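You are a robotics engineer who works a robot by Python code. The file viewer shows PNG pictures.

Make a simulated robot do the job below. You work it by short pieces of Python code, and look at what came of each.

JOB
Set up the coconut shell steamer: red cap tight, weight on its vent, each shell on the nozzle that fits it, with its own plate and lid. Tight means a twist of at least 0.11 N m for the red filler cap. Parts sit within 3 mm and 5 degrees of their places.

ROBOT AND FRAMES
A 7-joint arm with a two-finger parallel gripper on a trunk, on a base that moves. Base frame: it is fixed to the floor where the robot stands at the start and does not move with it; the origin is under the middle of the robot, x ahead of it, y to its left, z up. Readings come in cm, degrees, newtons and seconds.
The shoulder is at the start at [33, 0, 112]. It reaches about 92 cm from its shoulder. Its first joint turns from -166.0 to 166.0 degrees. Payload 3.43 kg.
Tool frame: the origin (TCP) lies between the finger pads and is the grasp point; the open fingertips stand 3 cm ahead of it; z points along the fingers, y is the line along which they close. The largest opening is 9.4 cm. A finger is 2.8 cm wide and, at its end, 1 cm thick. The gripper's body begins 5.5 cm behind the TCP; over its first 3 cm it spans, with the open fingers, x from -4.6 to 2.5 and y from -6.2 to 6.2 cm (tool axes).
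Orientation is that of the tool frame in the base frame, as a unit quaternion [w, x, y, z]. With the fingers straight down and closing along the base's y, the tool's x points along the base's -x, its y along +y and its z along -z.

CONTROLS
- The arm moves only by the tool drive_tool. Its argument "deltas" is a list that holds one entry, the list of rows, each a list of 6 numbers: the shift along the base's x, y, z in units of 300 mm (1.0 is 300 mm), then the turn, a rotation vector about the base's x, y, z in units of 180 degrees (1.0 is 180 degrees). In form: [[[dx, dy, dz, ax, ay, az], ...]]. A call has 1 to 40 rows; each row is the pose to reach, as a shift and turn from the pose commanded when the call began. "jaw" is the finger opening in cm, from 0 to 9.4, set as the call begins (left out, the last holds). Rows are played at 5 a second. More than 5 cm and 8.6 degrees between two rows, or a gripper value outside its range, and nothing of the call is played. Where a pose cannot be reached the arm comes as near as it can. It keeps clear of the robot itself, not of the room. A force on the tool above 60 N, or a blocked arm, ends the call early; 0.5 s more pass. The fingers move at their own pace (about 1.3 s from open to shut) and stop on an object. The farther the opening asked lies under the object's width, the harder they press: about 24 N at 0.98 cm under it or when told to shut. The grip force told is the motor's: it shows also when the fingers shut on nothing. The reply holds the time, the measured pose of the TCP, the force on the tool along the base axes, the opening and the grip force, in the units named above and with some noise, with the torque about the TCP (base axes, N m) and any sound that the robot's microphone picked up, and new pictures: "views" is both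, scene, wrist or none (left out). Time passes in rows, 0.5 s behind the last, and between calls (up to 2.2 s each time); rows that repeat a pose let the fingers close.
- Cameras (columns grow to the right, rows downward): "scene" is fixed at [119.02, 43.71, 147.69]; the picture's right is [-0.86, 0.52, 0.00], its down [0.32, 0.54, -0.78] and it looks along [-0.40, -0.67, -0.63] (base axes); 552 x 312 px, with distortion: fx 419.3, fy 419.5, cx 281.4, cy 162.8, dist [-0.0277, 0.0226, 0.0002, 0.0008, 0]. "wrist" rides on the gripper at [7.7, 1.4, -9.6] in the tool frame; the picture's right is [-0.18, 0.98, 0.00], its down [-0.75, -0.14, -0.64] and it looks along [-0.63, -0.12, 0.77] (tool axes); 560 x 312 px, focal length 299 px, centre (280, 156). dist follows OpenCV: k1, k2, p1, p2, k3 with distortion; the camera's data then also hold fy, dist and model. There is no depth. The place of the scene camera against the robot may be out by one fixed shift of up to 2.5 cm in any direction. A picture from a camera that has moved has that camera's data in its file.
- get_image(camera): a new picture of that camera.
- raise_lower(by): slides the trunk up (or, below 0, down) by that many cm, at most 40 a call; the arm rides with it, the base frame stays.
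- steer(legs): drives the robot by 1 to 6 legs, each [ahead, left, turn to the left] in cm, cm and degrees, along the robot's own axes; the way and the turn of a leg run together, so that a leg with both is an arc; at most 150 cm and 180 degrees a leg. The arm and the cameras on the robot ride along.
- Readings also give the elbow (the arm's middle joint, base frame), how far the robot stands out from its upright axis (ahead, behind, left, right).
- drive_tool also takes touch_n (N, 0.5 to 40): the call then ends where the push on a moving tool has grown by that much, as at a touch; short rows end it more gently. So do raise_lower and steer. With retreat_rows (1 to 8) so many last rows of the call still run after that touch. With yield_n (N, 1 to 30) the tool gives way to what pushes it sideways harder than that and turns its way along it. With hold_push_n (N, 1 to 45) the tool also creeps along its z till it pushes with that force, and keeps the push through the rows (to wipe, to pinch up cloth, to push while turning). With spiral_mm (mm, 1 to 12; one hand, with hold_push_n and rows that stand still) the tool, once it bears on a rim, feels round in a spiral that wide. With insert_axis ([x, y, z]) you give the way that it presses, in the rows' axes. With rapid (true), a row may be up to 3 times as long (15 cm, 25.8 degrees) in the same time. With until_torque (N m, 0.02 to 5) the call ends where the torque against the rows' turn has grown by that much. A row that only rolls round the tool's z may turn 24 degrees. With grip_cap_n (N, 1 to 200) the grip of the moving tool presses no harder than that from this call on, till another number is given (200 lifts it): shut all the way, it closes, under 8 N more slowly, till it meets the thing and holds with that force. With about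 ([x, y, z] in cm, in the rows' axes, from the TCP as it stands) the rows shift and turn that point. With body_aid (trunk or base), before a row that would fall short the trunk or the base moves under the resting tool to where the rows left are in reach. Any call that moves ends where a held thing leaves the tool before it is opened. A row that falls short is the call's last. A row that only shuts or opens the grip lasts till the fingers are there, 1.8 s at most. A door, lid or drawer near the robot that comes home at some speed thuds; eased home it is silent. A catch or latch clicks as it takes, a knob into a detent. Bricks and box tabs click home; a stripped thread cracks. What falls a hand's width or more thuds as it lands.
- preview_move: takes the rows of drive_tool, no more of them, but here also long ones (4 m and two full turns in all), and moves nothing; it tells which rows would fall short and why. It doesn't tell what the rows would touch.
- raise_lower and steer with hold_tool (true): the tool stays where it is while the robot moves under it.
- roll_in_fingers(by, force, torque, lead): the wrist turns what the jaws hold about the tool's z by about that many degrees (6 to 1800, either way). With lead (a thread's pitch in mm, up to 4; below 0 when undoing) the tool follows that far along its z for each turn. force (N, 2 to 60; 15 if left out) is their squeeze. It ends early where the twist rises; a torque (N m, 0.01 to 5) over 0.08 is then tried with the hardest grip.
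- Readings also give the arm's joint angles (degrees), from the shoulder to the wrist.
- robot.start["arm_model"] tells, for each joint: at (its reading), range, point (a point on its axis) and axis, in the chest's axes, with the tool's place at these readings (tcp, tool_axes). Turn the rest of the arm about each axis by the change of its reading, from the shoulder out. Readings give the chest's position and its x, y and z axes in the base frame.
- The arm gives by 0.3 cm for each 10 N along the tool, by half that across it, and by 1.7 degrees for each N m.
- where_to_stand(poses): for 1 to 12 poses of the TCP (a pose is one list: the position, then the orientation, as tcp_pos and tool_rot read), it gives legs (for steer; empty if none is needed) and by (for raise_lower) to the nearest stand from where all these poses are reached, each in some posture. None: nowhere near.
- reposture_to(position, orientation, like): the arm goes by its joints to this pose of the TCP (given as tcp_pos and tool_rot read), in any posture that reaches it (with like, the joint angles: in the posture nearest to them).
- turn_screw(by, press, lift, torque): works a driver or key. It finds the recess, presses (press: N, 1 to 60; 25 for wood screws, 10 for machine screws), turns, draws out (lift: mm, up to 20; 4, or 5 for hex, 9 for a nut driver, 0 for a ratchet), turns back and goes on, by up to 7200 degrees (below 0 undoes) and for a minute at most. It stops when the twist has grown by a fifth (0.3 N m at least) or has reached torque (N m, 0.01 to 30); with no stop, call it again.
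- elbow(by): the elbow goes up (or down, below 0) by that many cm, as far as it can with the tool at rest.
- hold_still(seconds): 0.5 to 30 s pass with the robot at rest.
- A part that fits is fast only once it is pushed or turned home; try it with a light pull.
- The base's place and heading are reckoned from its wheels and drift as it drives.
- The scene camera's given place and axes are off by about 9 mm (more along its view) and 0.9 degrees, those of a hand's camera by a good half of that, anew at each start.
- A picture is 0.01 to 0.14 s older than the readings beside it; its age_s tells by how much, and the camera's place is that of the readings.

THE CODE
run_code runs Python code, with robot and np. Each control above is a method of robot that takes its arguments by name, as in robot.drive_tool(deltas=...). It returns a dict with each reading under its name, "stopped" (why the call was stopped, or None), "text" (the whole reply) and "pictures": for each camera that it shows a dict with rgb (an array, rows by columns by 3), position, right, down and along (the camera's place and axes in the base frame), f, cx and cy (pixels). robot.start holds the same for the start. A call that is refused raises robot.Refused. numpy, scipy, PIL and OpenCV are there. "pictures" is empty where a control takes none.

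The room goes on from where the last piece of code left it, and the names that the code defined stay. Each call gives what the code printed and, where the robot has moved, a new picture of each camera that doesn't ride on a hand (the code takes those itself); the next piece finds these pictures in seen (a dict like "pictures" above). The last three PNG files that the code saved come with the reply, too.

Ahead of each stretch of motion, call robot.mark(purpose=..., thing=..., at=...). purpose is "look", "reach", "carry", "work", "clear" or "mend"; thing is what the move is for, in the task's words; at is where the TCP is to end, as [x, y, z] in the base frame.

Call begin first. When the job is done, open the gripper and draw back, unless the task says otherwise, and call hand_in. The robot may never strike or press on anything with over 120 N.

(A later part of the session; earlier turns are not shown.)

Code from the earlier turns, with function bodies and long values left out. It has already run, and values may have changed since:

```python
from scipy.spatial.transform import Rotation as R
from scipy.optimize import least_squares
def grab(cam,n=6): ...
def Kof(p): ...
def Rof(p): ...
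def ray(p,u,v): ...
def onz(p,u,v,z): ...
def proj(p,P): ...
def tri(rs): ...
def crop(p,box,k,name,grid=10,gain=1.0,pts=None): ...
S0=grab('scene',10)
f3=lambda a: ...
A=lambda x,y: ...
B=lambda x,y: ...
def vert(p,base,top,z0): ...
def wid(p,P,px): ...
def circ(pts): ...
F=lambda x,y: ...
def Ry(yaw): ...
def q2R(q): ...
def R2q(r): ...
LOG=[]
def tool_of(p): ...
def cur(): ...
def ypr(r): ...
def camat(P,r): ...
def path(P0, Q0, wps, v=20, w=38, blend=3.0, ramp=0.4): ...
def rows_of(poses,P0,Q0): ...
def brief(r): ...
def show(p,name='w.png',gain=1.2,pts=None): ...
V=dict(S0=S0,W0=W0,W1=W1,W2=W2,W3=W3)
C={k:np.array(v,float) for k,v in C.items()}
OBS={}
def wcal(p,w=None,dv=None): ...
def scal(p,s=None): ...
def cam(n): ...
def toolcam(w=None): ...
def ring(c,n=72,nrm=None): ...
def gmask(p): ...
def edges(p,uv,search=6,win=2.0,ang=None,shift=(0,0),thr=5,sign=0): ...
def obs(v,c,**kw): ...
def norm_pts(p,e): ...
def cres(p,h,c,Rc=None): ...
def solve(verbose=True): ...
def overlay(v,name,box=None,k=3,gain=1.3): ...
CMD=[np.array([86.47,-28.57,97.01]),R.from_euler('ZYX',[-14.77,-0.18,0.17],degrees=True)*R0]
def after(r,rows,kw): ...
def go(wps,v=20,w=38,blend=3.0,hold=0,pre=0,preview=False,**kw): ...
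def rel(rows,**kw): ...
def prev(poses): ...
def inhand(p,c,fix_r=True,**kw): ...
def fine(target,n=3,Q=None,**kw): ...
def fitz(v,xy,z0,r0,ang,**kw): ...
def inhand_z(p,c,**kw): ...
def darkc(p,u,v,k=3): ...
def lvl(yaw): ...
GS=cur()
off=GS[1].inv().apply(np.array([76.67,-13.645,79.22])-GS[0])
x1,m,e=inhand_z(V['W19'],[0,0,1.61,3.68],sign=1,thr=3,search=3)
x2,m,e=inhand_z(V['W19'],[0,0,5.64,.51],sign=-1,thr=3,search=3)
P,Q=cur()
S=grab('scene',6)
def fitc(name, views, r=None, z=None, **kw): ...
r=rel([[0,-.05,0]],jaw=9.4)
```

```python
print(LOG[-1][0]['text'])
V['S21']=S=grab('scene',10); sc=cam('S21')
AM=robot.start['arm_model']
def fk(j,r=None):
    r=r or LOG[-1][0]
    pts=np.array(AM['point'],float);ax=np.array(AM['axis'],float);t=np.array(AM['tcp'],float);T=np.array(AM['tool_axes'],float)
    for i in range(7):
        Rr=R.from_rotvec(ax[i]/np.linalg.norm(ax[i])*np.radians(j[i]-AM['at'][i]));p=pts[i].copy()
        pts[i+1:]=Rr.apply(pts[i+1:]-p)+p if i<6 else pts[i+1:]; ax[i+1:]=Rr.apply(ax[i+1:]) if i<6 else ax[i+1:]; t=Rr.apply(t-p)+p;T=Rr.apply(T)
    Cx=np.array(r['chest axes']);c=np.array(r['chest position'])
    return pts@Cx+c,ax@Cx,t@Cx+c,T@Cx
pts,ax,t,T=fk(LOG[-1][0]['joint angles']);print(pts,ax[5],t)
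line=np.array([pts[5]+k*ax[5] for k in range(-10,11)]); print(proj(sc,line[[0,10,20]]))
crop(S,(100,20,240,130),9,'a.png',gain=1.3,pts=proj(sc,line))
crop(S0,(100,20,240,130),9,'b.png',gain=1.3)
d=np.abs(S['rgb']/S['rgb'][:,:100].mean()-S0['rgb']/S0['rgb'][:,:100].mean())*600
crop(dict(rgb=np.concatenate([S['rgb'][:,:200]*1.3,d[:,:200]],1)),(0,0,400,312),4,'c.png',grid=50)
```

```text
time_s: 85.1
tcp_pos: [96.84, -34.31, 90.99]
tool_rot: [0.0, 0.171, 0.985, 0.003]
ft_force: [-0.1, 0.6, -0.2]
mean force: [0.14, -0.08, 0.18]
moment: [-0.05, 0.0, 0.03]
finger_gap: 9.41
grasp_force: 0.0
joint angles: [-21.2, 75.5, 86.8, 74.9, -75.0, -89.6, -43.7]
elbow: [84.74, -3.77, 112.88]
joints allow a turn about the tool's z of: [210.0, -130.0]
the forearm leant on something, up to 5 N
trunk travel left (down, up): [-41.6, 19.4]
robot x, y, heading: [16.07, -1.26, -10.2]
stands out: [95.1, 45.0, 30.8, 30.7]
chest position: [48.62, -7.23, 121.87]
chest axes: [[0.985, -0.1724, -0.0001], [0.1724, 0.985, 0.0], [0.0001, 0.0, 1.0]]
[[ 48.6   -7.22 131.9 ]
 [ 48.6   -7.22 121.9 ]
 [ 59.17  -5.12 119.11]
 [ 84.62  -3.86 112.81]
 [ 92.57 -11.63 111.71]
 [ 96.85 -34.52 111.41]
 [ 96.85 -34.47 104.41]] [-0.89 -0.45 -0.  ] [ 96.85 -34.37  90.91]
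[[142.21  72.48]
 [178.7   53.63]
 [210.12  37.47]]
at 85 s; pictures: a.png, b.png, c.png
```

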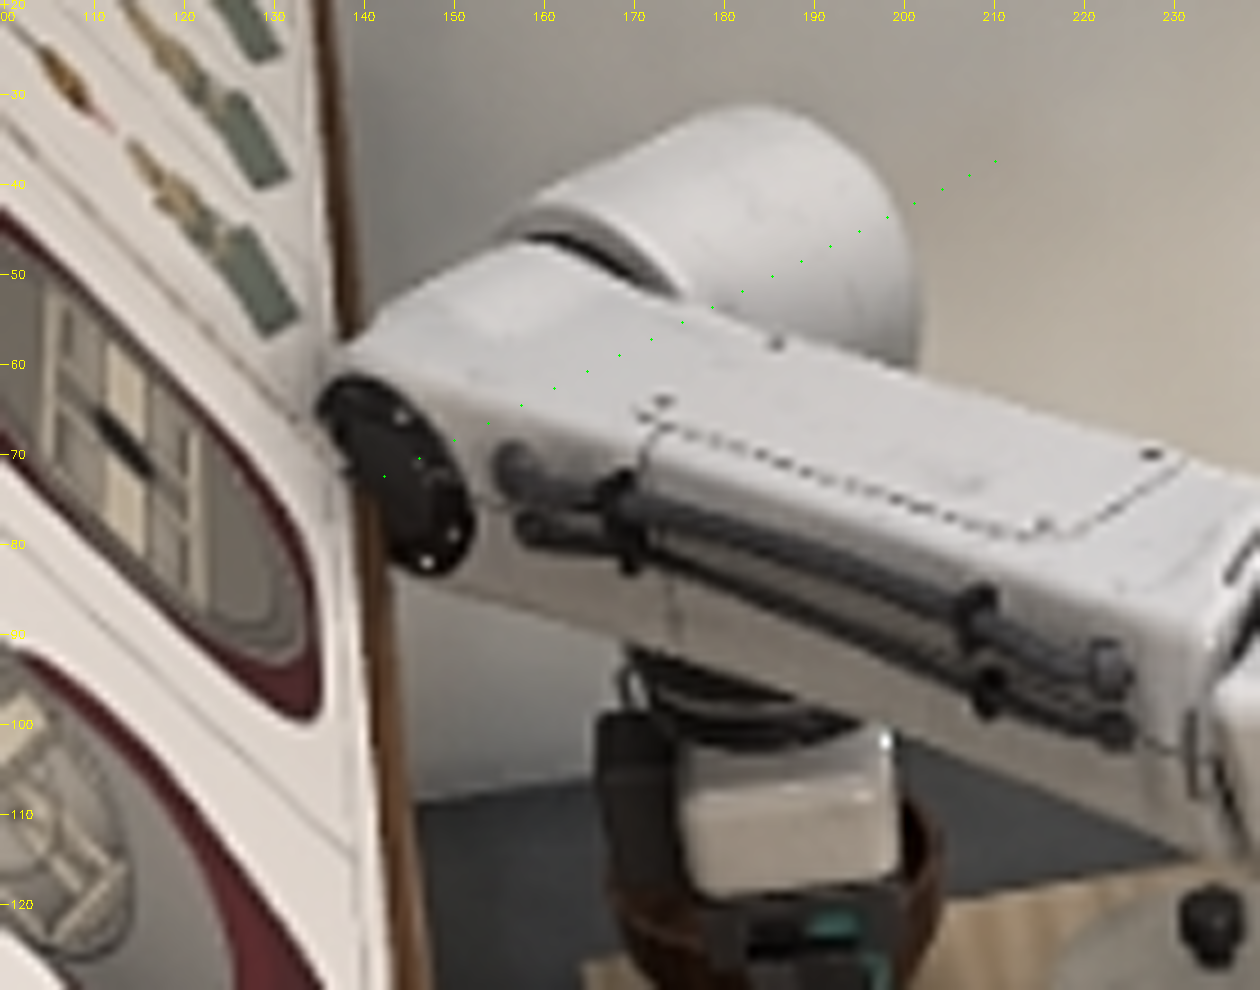

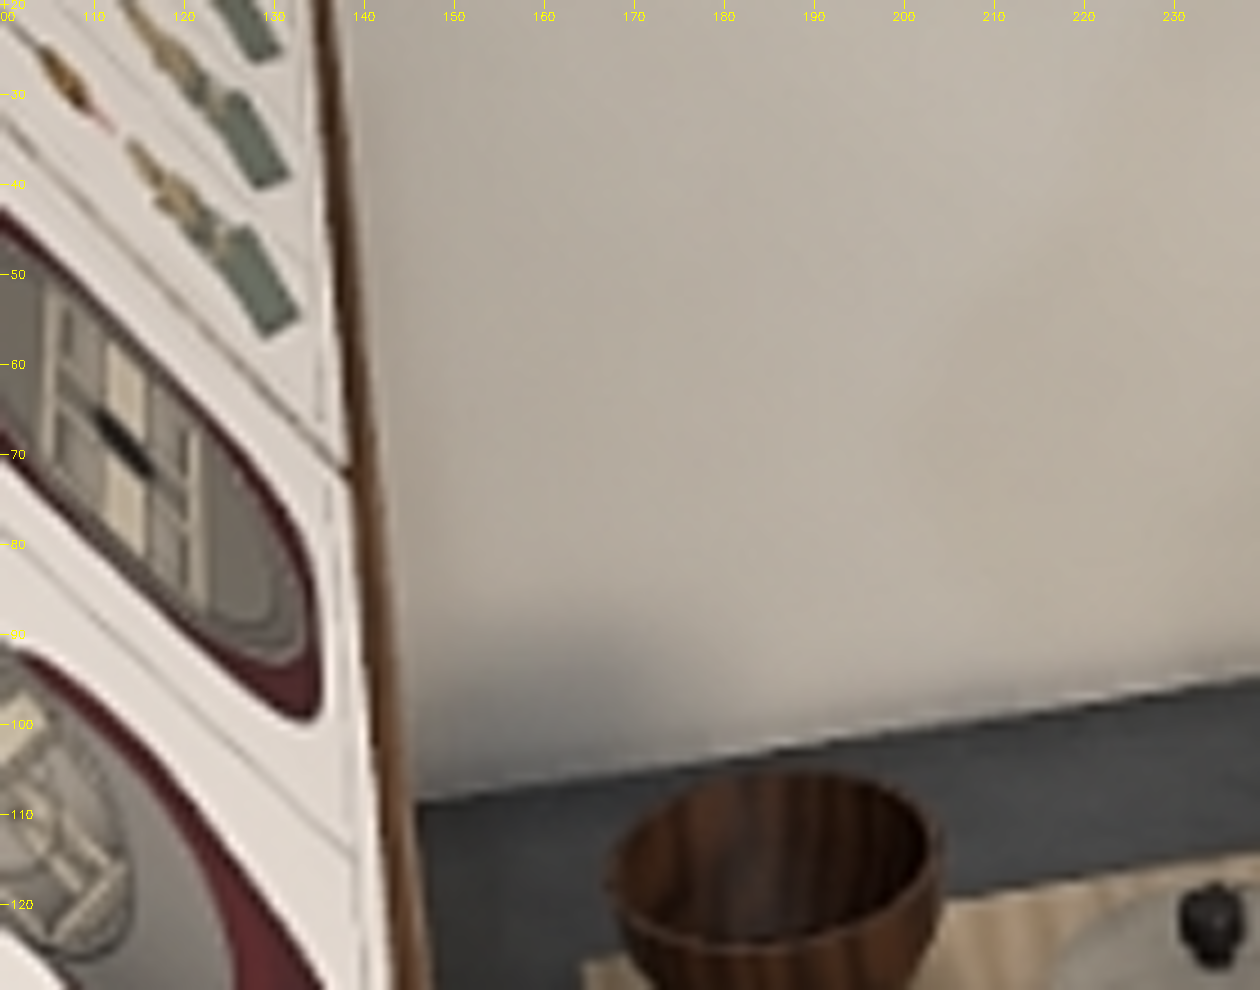

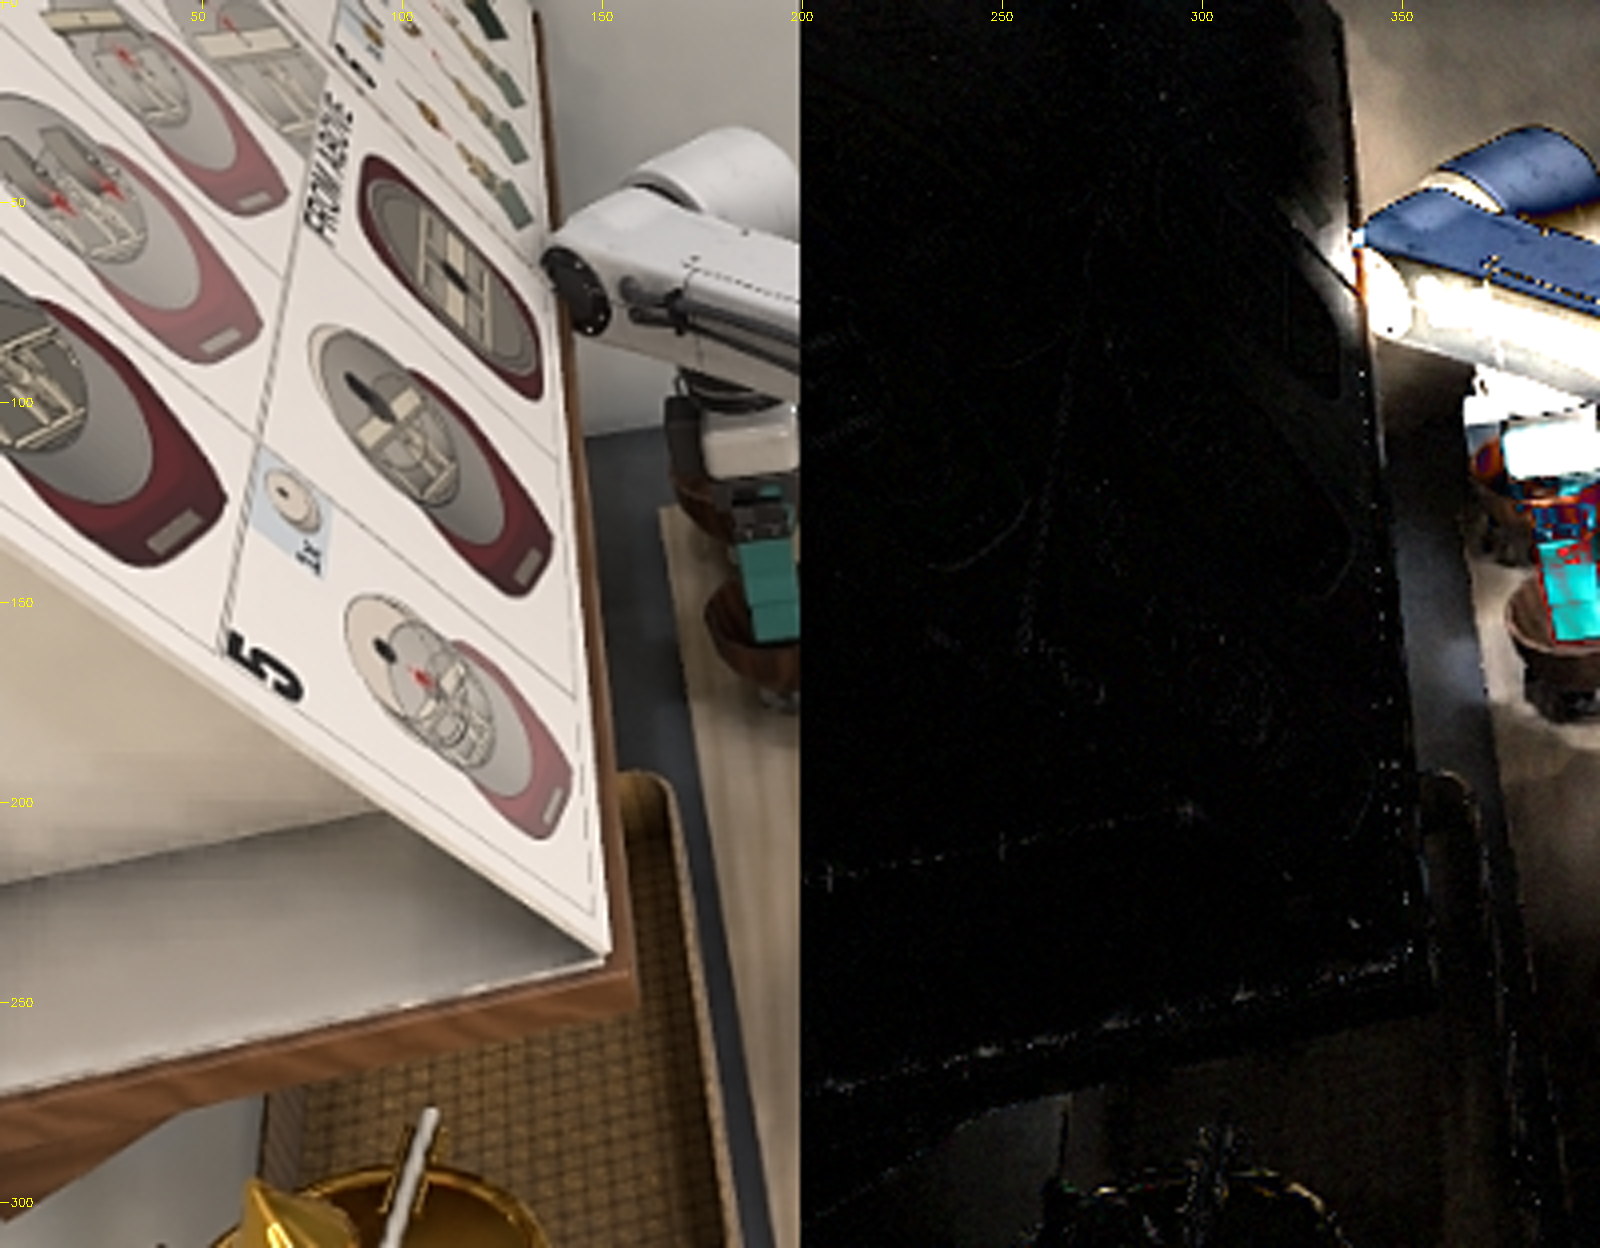

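```python
DD=np.array([np.cos(np.radians(-14)),np.sin(np.radians(-14)),0]); SS=np.array([-DD[1],DD[0],0])
for z in (107,109,111): print(z,[(round(onz(sc,*q,z)@DD,1),round(onz(sc,*q,z)@SS,1)) for q in [(137,22),(147,128),(158,241)]])
def Rl(yaw,lean,roll=0): return Ry(yaw)*R.from_euler('y',-lean,degrees=True)*R.from_euler('x',roll,degrees=True)
print('z axis',Rl(-20,15).apply([0,0,1]))
def ik(P,Q,j0=None):
    j0=np.array(j0 if j0 is not None else LOG[-1][0]['joint angles'],float)
    def f(j):
        pts,ax,t,T=fk(j); return np.r_[t-P,20*(T-Q.as_matrix().T).ravel(),.002*(j-j0)]
    return least_squares(f,j0).x
def dmax(j):
    pts,ax,t,T=fk(j); a=ax[5]; return max((pts[5]+k*a)@DD for k in (-10,5.5))+4*np.sqrt(1-(a@DD)**2),pts[5][2],pts[3]
print('now',dmax(LOG[-1][0]['joint angles']))
fitc('inM',['W21'],search=2,sign=1,thr=2)
C['shM']=np.r_[C['inM'][:3],4.58]; fitc('shM',['W21'],z=C['inM'][2]-.03,search=2,sign=1,thr=3); 
C['hM']=np.r_[C['inM'][:2],81.75,.7]; fitc('hM',['W21','W3'],search=2,sign=-1,thr=3,ang=[(-30,210)])
C['inL']=np.array([93.1,-49.3,86.6,4.68]); fitc('inL',['W21','W3'],search=7,sign=1,thr=3,r=4.68)
M=C['inM'][:3]
for n,P,Q in [('M lean15',M-Rl(-20,15).apply([0,0,1.5]),Rl(-20,15)),('M lean18',M-Rl(-20,18).apply([0,0,1.5]),Rl(-20,18)),('L lean18',C['inL'][:3]+4.9*SS+[0,0,1.8],Rl(-14,18)),('nL',[102.4,-3.5,93],Ry(-14)),('nM',[94.1,4.4,93],Ry(-14)),('nM lean',[94.1,4.4,95],Rl(-20,18)),('lidL',[80.4,-46.5,84],Ry(-14))]:
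    j=ik(np.array(P),Q); print(n,dmax(j),j.round())
overlay('W21','a.png',gain=2.2)
```

```text
107 [(np.float64(110.6), np.float64(-42.8)), (np.float64(110.4), np.float64(9.0)), (np.float64(110.4), np.float64(35.5))]
109 [(np.float64(110.4), np.float64(-37.2)), (np.float64(110.2), np.float64(12.1)), (np.float64(110.2), np.float64(37.3))]
111 [(np.float64(110.1), np.float64(-31.7)), (np.float64(110.0), np.float64(15.1)), (np.float64(109.9), np.float64(39.1))]
z axis [ 0.24 -0.09 -0.97]
now (np.float64(112.51429177889702), np.float64(111.40704148817287), array([ 84.62,  -3.86, 112.81]))
inM [ 96.78 -34.14  86.18   4.19] 0.24 [70, 61, 59]
shM [ 96.79 -34.14  86.15   4.62] 0.11 [70]
hM [ 96.84 -34.17  81.52   0.72] 0.2 [49, 51]
inL [ 93.09 -50.01  86.67   4.68] 0.15 [30, 25]
M lean15 (np.float64(107.01519344101247), np.float64(107.42894861209264), array([ 83.44,  -0.23, 110.57])) [-27.  72.  91.  88. -60. -79. -52.]
M lean18 (np.float64(105.93639619919571), np.float64(107.10177286888825), array([ 83.24,   0.36, 110.33])) [-28.  72.  91.  91. -57. -78. -54.]
L lean18 (np.float64(106.75613205188097), np.float64(107.96498460934886), array([ 84.22, -11.02, 111.52])) [-10.  74.  88.  79. -57. -81. -66.]
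nL (np.float64(107.20753535605712), np.float64(113.50000010499458), array([ 76.23,  16.63, 114.22])) [-57.  78.  88.  80. -78. -90. -19.]
nM (np.float64(97.0834397341979), np.float64(113.49999205977244), array([ 67.54,  24.01, 114.34])) [-75.  78.  91.  96. -78. -90. -18.]
nM lean (np.float64(90.84161728313352), np.float64(114.49872393774079), array([ 61.85,  26.53, 113.15])) [-84.  76.  89. 107. -73. -77. -13.]
lidL (np.float64(99.9736176873004), np.float64(104.49999385498245), array([ 82.28, -13.6 , 107.21])) [ -5.  67.  89.  83. -67. -88. -74.]
at 85 s; pictures: a.png
```

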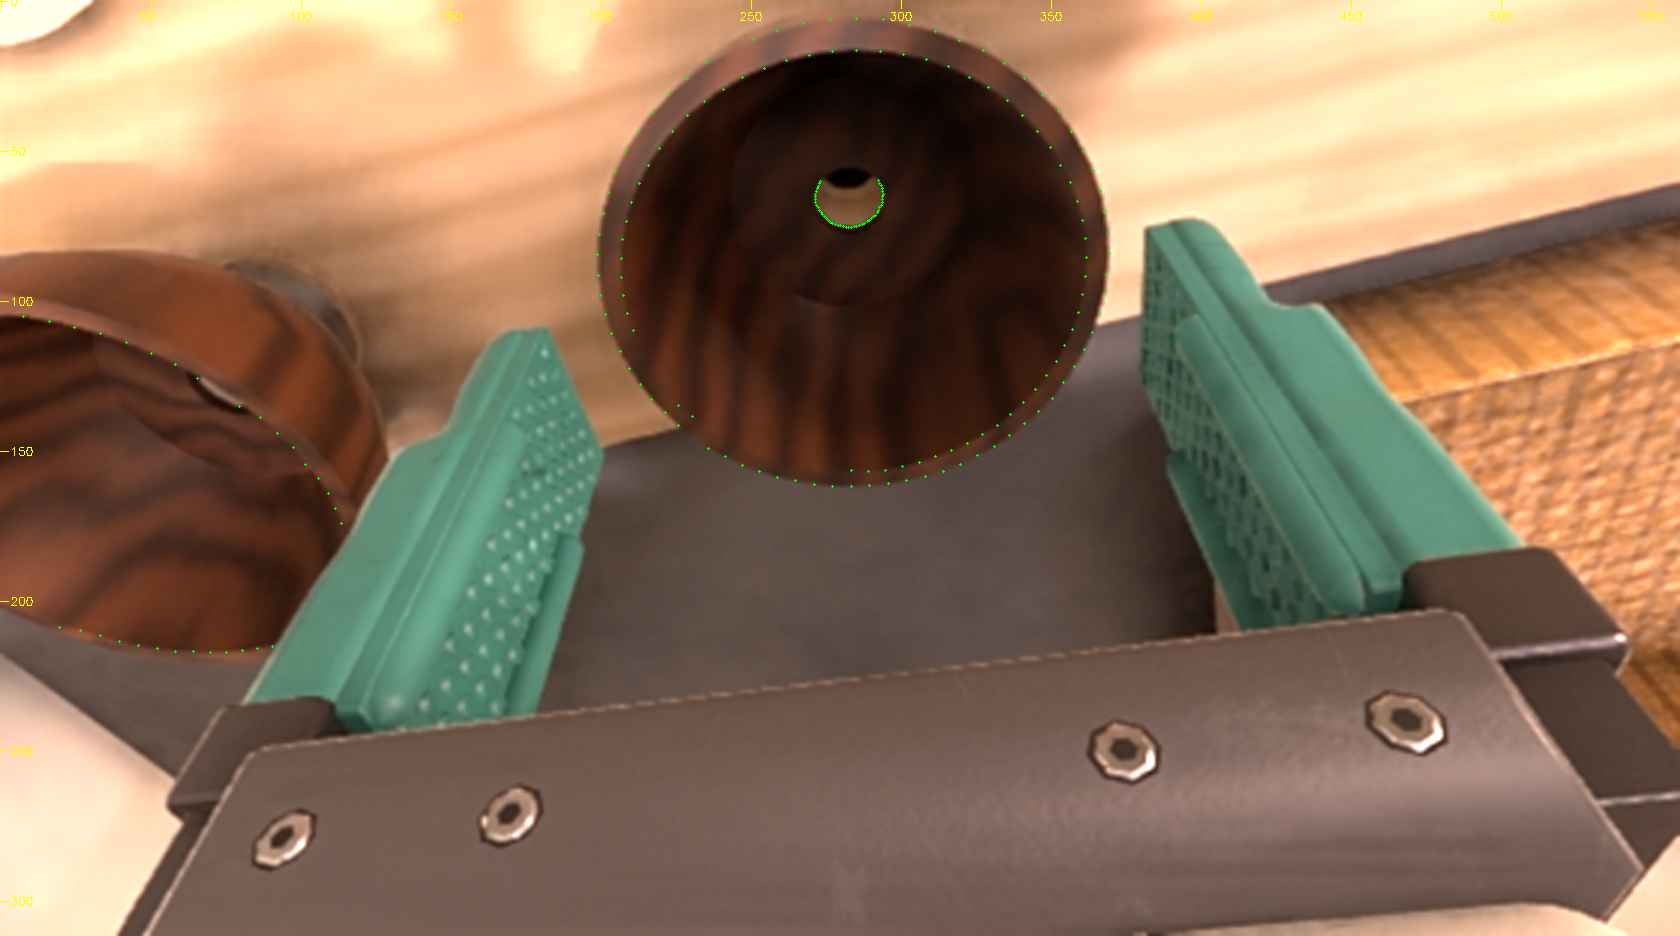

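```python
def pinch(c,rin,yaw,h=1.7,roll=7):
    u=np.array([np.cos(np.radians(yaw+90)),np.sin(np.radians(yaw+90)),0]); Q=Rl(yaw,0,roll)
    rm=(np.sqrt(rin**2-1.4**2)+rin+.46)/2
    return np.array(c[:3])+rm*u-Q.apply([0,0,3-h]),Q
C['inM'][:2]=[96.8,-34.15]
PM,QM=pinch(C['inM'],4.19,35); print(PM,QM.apply([0,0,1]))
def check(wps,**kw):
    j=None;o=[]
    for P,Q in path(*CMD,wps,**kw): j=ik(P,Q,j); d=dmax(j); o.append([d[0],d[1],P[2],d[2][2]])
    print(np.array(o).T.round(1))
wps=[(PM-QM.apply([0,0,3.8]),QM)]
check(wps);check(wps+[(PM,QM)]);go(wps+[(PM,QM)],preview=True)
def model(c,a,b,n=36): return np.concatenate([ring([c[0],c[1],c[2]-h,a*np.sqrt(1-(h/b)**2)],n) for h in (0,1,2,3,4,4.8)])
crop(S0,(165,130,225,185),14,'a.png',gain=1.8,pts=proj(cam('S0'),model(C['inM'],4.6,5.95)))
crop(V['W3'],(215,110,330,215),9,'b.png',gain=2,pts=proj(cam('W3'),model(C['inM'],4.6,5.95)))
```

```text
[ 94.24 -30.5   87.47] [ 0.07 -0.1  -0.99]
[[112.2 111.8 111.2 110.5 109.9 109.2 108.4 107.7 107.1 106.9]
 [111.5 111.5 111.6 111.6 111.6 111.6 111.6 111.6 111.6 111.6]
 [ 91.   91.   91.1  91.1  91.1  91.2  91.2  91.2  91.2  91.2]
 [112.7 112.4 111.9 111.5 111.1 110.6 110.1 109.6 109.2 109.1]]
[[112.2 111.8 111.2 110.5 109.9 109.1 108.4 107.7 107.  107.1 107.2]
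 [111.5 111.5 111.6 111.6 111.6 111.6 111.6 111.6 111.  108.7 107.8]
 [ 91.   91.   91.1  91.1  91.1  91.2  91.2  91.2  90.7  88.4  87.5]
 [112.7 112.4 111.9 111.5 111.  110.6 110.1 109.6 108.8 107.7 107.3]]
11 every row is in reach
at 85 s; pictures: scene, a.png, b.png
```

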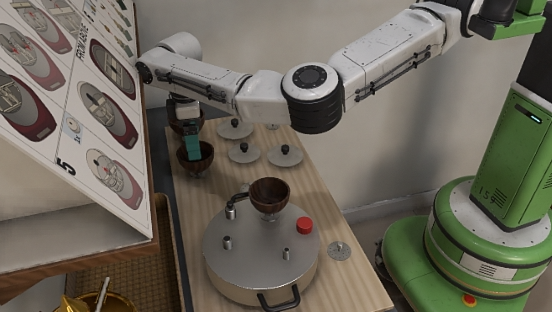

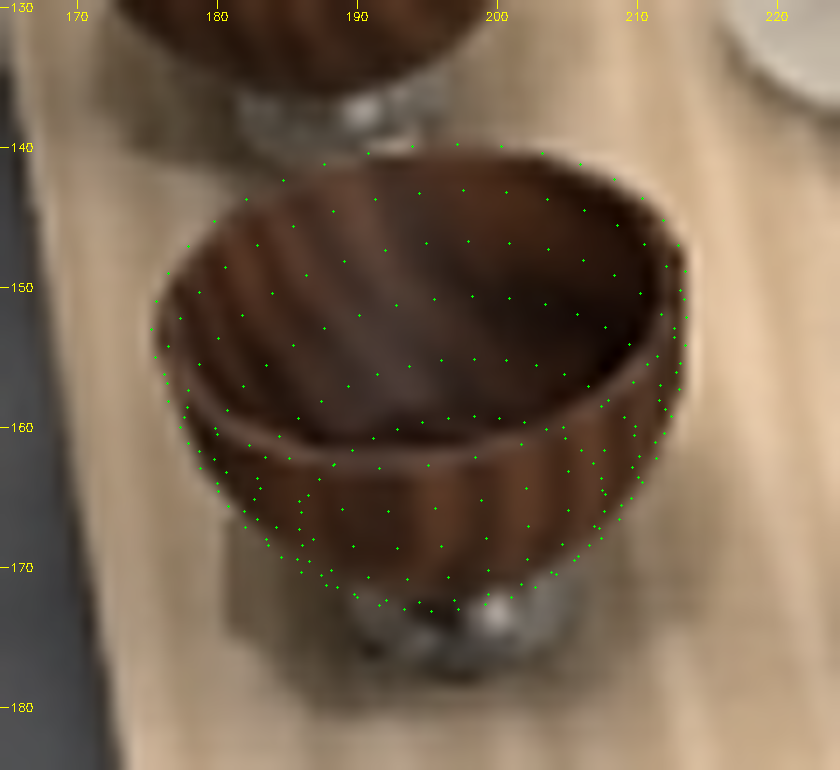

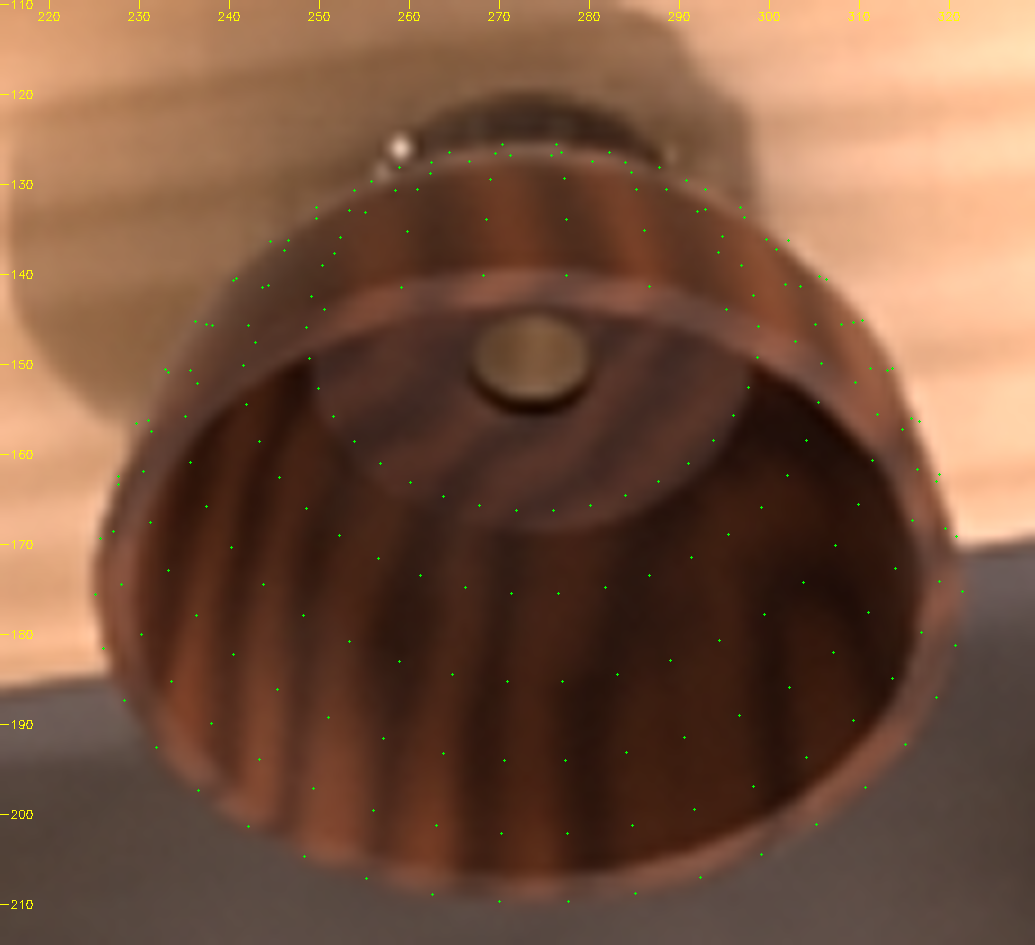

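```python
PM,QM=pinch(C['inM'],4.19,38)
robot.mark(purpose='mend',thing='middle shell',at=(PM-QM.apply([0,0,3.5])).round(1).tolist())
go([([95.2,-32.4,91.6],Rl(2,0,4)),(PM-QM.apply([0,0,3.5]),QM)],jaw=2.4,hold=1)
V['W22']=grab('wrist',8);show(V['W22'],gain=1.6,pts=proj(cam('W22'),ring(C['inM'])))
print(PM-QM.apply([0,0,3.5]),ypr(QM),dmax(LOG[-1][0]['joint angles']))
```

```text
t 87.6 tcp [93.79, -30.54, 90.95] camtcp [ 93.7  -30.42  90.92] ypr [38.37 -0.07 -6.96] F [-0.8, -1.1, 0.8] M [-0.01, 0.0, 0.03] gap 2.43 gf 0.0 stop None 
   j [-32.6, 69.6, 84.6, 91.9, -67.7, -89.1, -105.7] elbow [82.07, 3.08, 109.31]
   > joints allow a turn about the tool's z of: [280.0, -80.0]
   > the forearm leant on something, up to 4 N
[ 93.79 -30.3   90.94] [38.  0. -7.] (np.float64(106.87398027172976), np.float64(111.08853657198927), array([ 82.26,   2.81, 109.32]))
at 88 s; pictures: scene, w.png
```

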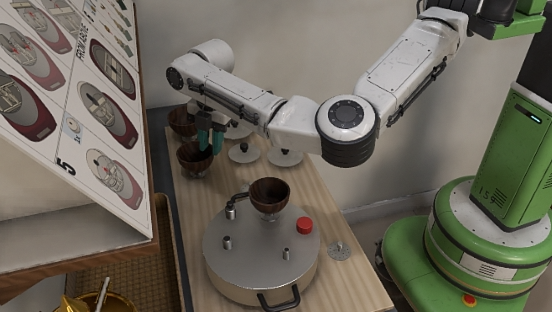

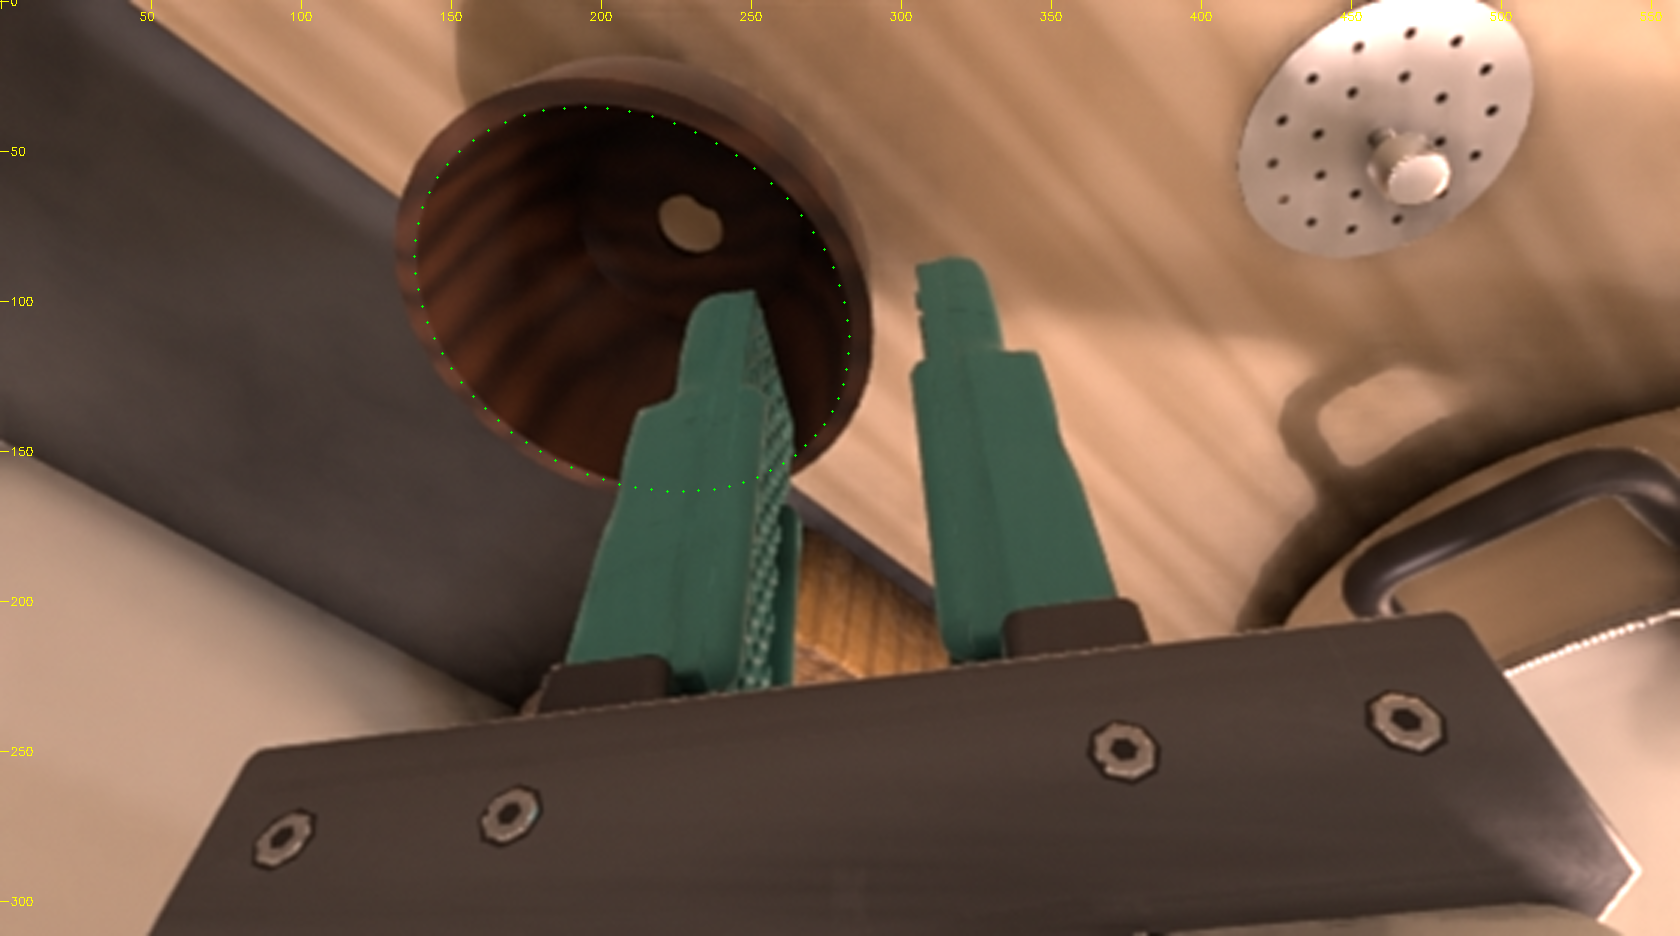

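```python
robot.mark(purpose='reach',thing='middle shell',at=PM.round(1).tolist())
P,Q=cur(); CMD[0]=(CMD[0]+P)/2
go([(PM,QM)],v=8,hold=1)
V['W23']=grab('wrist',8)
r=rel([[0,0,0]],jaw=0,grip_cap_n=200)
V['W24']=grab('wrist',8)
show(V['W23'],'a.png',gain=1.8,pts=np.r_[proj(cam('W23'),ring(C['inM'])),proj(cam('W23'),ring(C['hM'],16))])
show(V['W24'],gain=1.8,pts=np.r_[proj(cam('W24'),ring(C['inM'])),proj(cam('W24'),ring(C['hM'],16))])
```

```text
t 88.9 tcp [94.02, -30.92, 87.45] camtcp [ 93.99 -30.76  87.43] ypr [38.28 -0.11 -6.95] F [-0.3, -0.1, 0.1] M [-0.01, 0.05, 0.0] gap 2.43 gf 0.0 stop None 
   j [-32.3, 66.7, 86.2, 89.4, -64.8, -86.6, -104.0] elbow [81.8, 2.68, 107.61]
   > joints allow a turn about the tool's z of: [280.0, -90.0]
t 89.9 tcp [94.12, -30.79, 87.37] camtcp [ 94.04 -30.75  87.47] ypr [38.31 -0.12 -7.  ] F [-0.5, 0.7, 0.2] M [0.0, -0.05, -0.01] gap 0.53 gf 24.1 stop None 
   j [-32.3, 66.7, 86.1, 89.4, -64.8, -86.6, -104.0] elbow [81.8, 2.68, 107.61]
   > mean force: [-0.01, -0.01, 0.25]
   > joints allow a turn about the tool's z of: [280.0, -90.0]
at 90 s; pictures: scene, a.png, w.png
```

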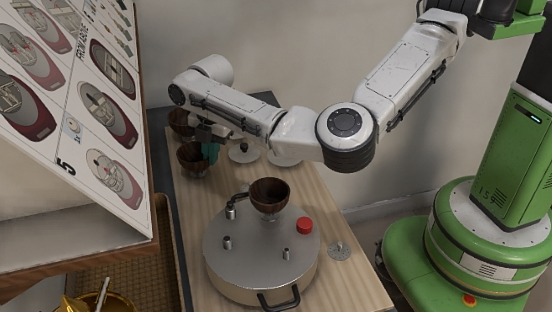

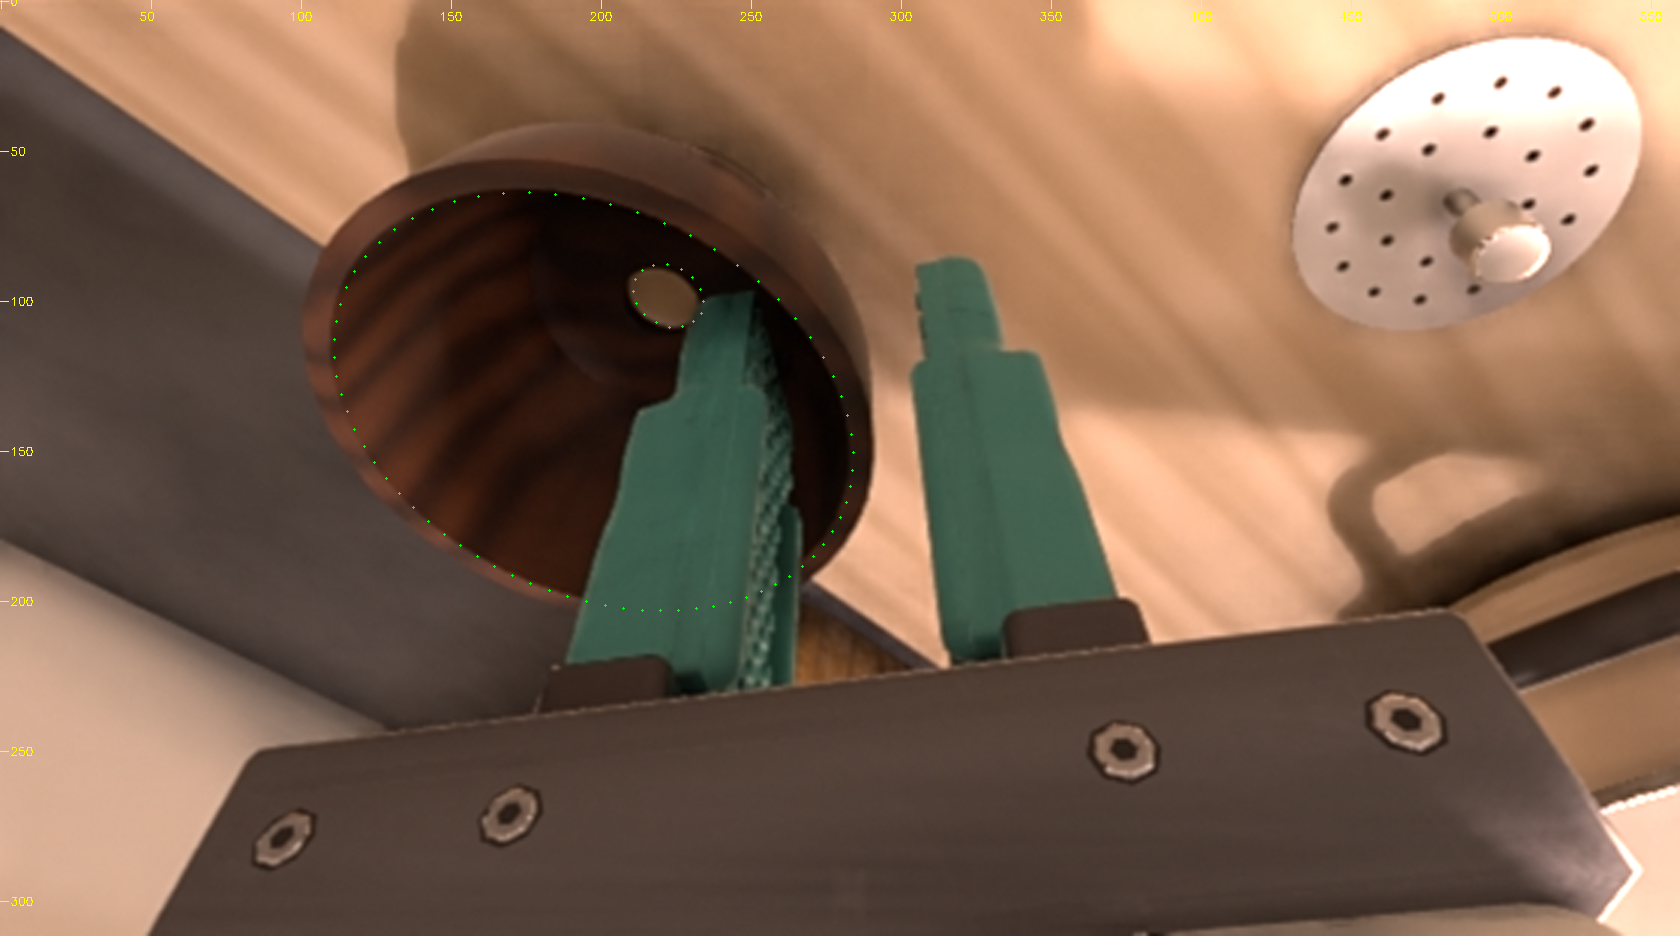

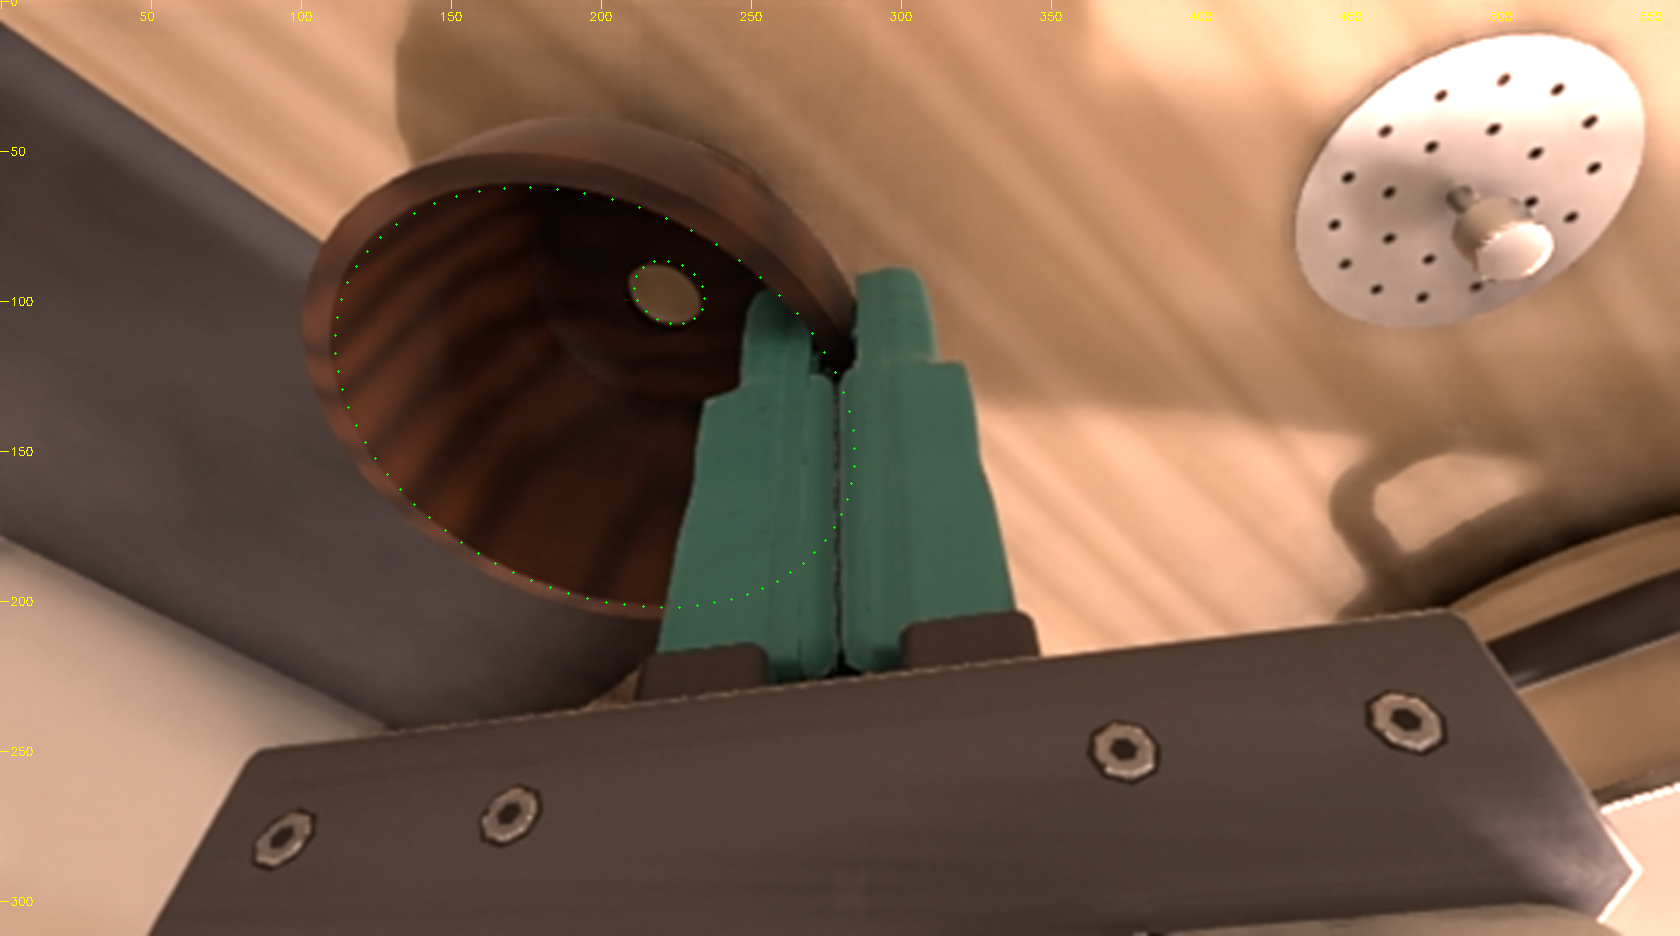

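```python
GM=cur()
def shellpose(p,guess,rin,H,hh,rh,rout=None,search=3):
    # guess: (rim centre, downward axis) in the tool frame; fit rim + bore
    tc=toolcam(); c,n=np.array(guess[0],float),np.array(guess[1],float)
    for it in range(2):
        E=[edges(p,proj(tc,ring([*c,rin],144,n)),sign=1,thr=2,search=search if it==0 else 1),edges(p,proj(tc,ring([*(c+n*hh),rh],48,n)),sign=-1,thr=3,search=search if it==0 else 1,ang=[(-30,210)]),
           edges(p,proj(tc,ring([*(c+.03*n),rin+.42],144,n)),thr=4,search=search if it==0 else 1,ang=[(60,200)])]
        Hs=[norm_pts(tc,e) if len(e) else np.zeros((0,3)) for e in E]
        def f(x):
            n=np.r_[x[3:5],1];n=n/np.linalg.norm(n);Rc=R.align_vectors([n],[[0,0,1]])[0].as_matrix()
            return np.r_[cres(tc,Hs[0],np.r_[x[:3],rin],Rc),cres(tc,Hs[1],np.r_[x[:3]+n*hh,rh],Rc),cres(tc,Hs[2],np.r_[x[:3]+.03*n,rin+.42],Rc)]
        o=least_squares(f,np.r_[c,n[:2]/n[2]],loss='cauchy',f_scale=.4); c=o.x[:3]; n=np.r_[o.x[3:5],1]; n/=np.linalg.norm(n)
    print('rim',c,'axis deg',np.degrees(n[:2]),'foot',c+n*H,'res',np.median(abs(o.fun)).round(2),[len(e) for e in E]); return c,n,c+n*H,np.concatenate(E)
fitc('inM',['W22','W23'],search=2,sign=1,thr=2);fitc('hM',['W22','W23'],search=2,sign=-1,thr=3,ang=[(-30,210)])
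P,Q=tool_of(V['W23']); g=(Q.inv().apply(C['inM'][:3]-P),Q.inv().apply([0,0,-1])); HM=C['inM'][2]-79.22
print('expected',g[0],np.degrees(g[1][:2]),g[0]+g[1]*HM)
parM=(C['inM'][3],HM,C['inM'][2]-C['hM'][2],C['hM'][3])
a=shellpose(V['W23'],g,*parM);b=shellpose(V['W24'],g,*parM)
def place(foot,axis,target,yaw,roll=7):
    Q=Rl(yaw,0,roll); Q=R.align_vectors([[0,0,-1]],[Q.apply(axis)])[0]*Q; return np.array(target)-Q.apply(foot),Q
for yaw in (20,0,-20):
    P2,Q2=place(b[2],b[1],[*C['nM'][:2],86.1],yaw)
    wps=[([93.6,-30,103],Rl(30,0,7)),([*P2[:2],103],Q2),(P2,Q2)]
    print(yaw,P2,ik(P2,Q2).round()); go(wps,preview=True)
check(wps)
```

```text
inM [ 96.79 -34.16  86.15   4.2 ] 0.38 [70, 61, 59, 59, 57]
hM [ 96.82 -34.17  81.56   0.71] 0.4 [49, 51, 49, 37]
expected [-0.09 -4.22  1.81] [0.11 6.93] [-0.08 -3.38  8.69]
rim [-0.08 -4.29  1.85] axis deg [0.15 6.63] foot [-0.07 -3.49  8.74] res 0.14 [116, 26, 33]
rim [-0.03 -4.3   1.9 ] axis deg [-0.21  6.91] foot [-0.05 -3.46  8.79] res 0.19 [94, 33, 42]
20 [92.57  8.63 94.4 ] [-83.  73.  85.  97. -79. -92. -42.]
18 every row is in reach
0 [94.1   8.91 94.4 ] [-80.  74.  84.  91. -80. -94. -20.]
18 every row is in reach
-20 [95.64  8.64 94.4 ] [-76.  75.  84.  87. -81. -95.   1.]
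18 every row is in reach
[[107.  107.  107.  106.9 106.7 106.1 105.4 104.5 103.6 102.6 101.5 100.3  99.   97.5  96.5  96.1  96.   95.9]
 [108.8 111.7 115.7 119.6 122.7 123.3 123.4 123.4 123.4 123.4 123.4 123.4 123.4 123.4 122.2 118.7 115.7 114.8]
 [ 88.4  91.4  95.3  99.2 102.3 103.  103.  103.  103.  103.  103.  103.  103.  103.  101.8  98.3  95.4  94.4]
 [108.  109.5 111.5 113.6 115.3 115.4 115.1 114.9 114.8 114.8 114.8 115.  115.3 115.7 115.4 113.5 112.  111.5]]
at 90 s; pictures: scene
```

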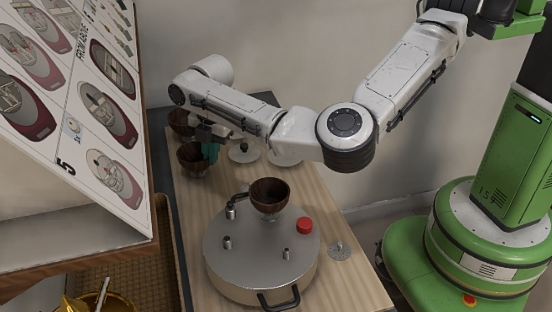

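```python
P2,Q2=place(b[2],b[1],[*C['nM'][:2],89.5],5)
robot.mark(purpose='carry',thing='middle shell',at=[*P2[:2].round(1).tolist(),94.4])
go([([93.8,-30.3,92],QM),([93.6,-24,103],Rl(30,0,7)),([*P2[:2],103],Q2),(P2,Q2)],v=17,blend=3,hold=2)
V['W25']=grab('wrist',8); V['S25']=grab('scene',8)
c=shellpose(V['W25'],b[:2],*parM,search=5); P,Q=cur(); print('foot',P+Q.apply(c[2]),'axis',np.degrees(Q.apply(c[1])),C['nM'])
show(V['W25'],gain=1.5,pts=c[3]); crop(V['S25'],(225,160,345,280),8,'s.png',gain=1.4)
```

```text
t 94.2 tcp [93.84, 8.74, 97.63] camtcp [93.6   8.87 97.83] ypr [ 5.21  0.16 -6.96] F [-0.2, 0.0, -1.9] M [0.03, -0.03, 0.02] gap 0.52 gf 24.2 stop None 
   j [-80.1, 74.1, 80.2, 93.8, -80.8, -97.5, -27.2] elbow [64.07, 25.28, 112.21]
   > mean force: [-0.29, 0.14, -1.46]
   > joints allow a turn about the tool's z of: [200.0, -150.0]
rim [-0.03 -4.31  1.93] axis deg [-0.2   7.08] foot [-0.06 -3.45  8.81] res 0.12 [91, 33, 46]
foot [94.04  4.4  89.5 ] axis [  0.02   0.14 -57.3 ] [94.12  4.41 88.43  0.43]
at 94 s; pictures: scene, w.png, s.png
```

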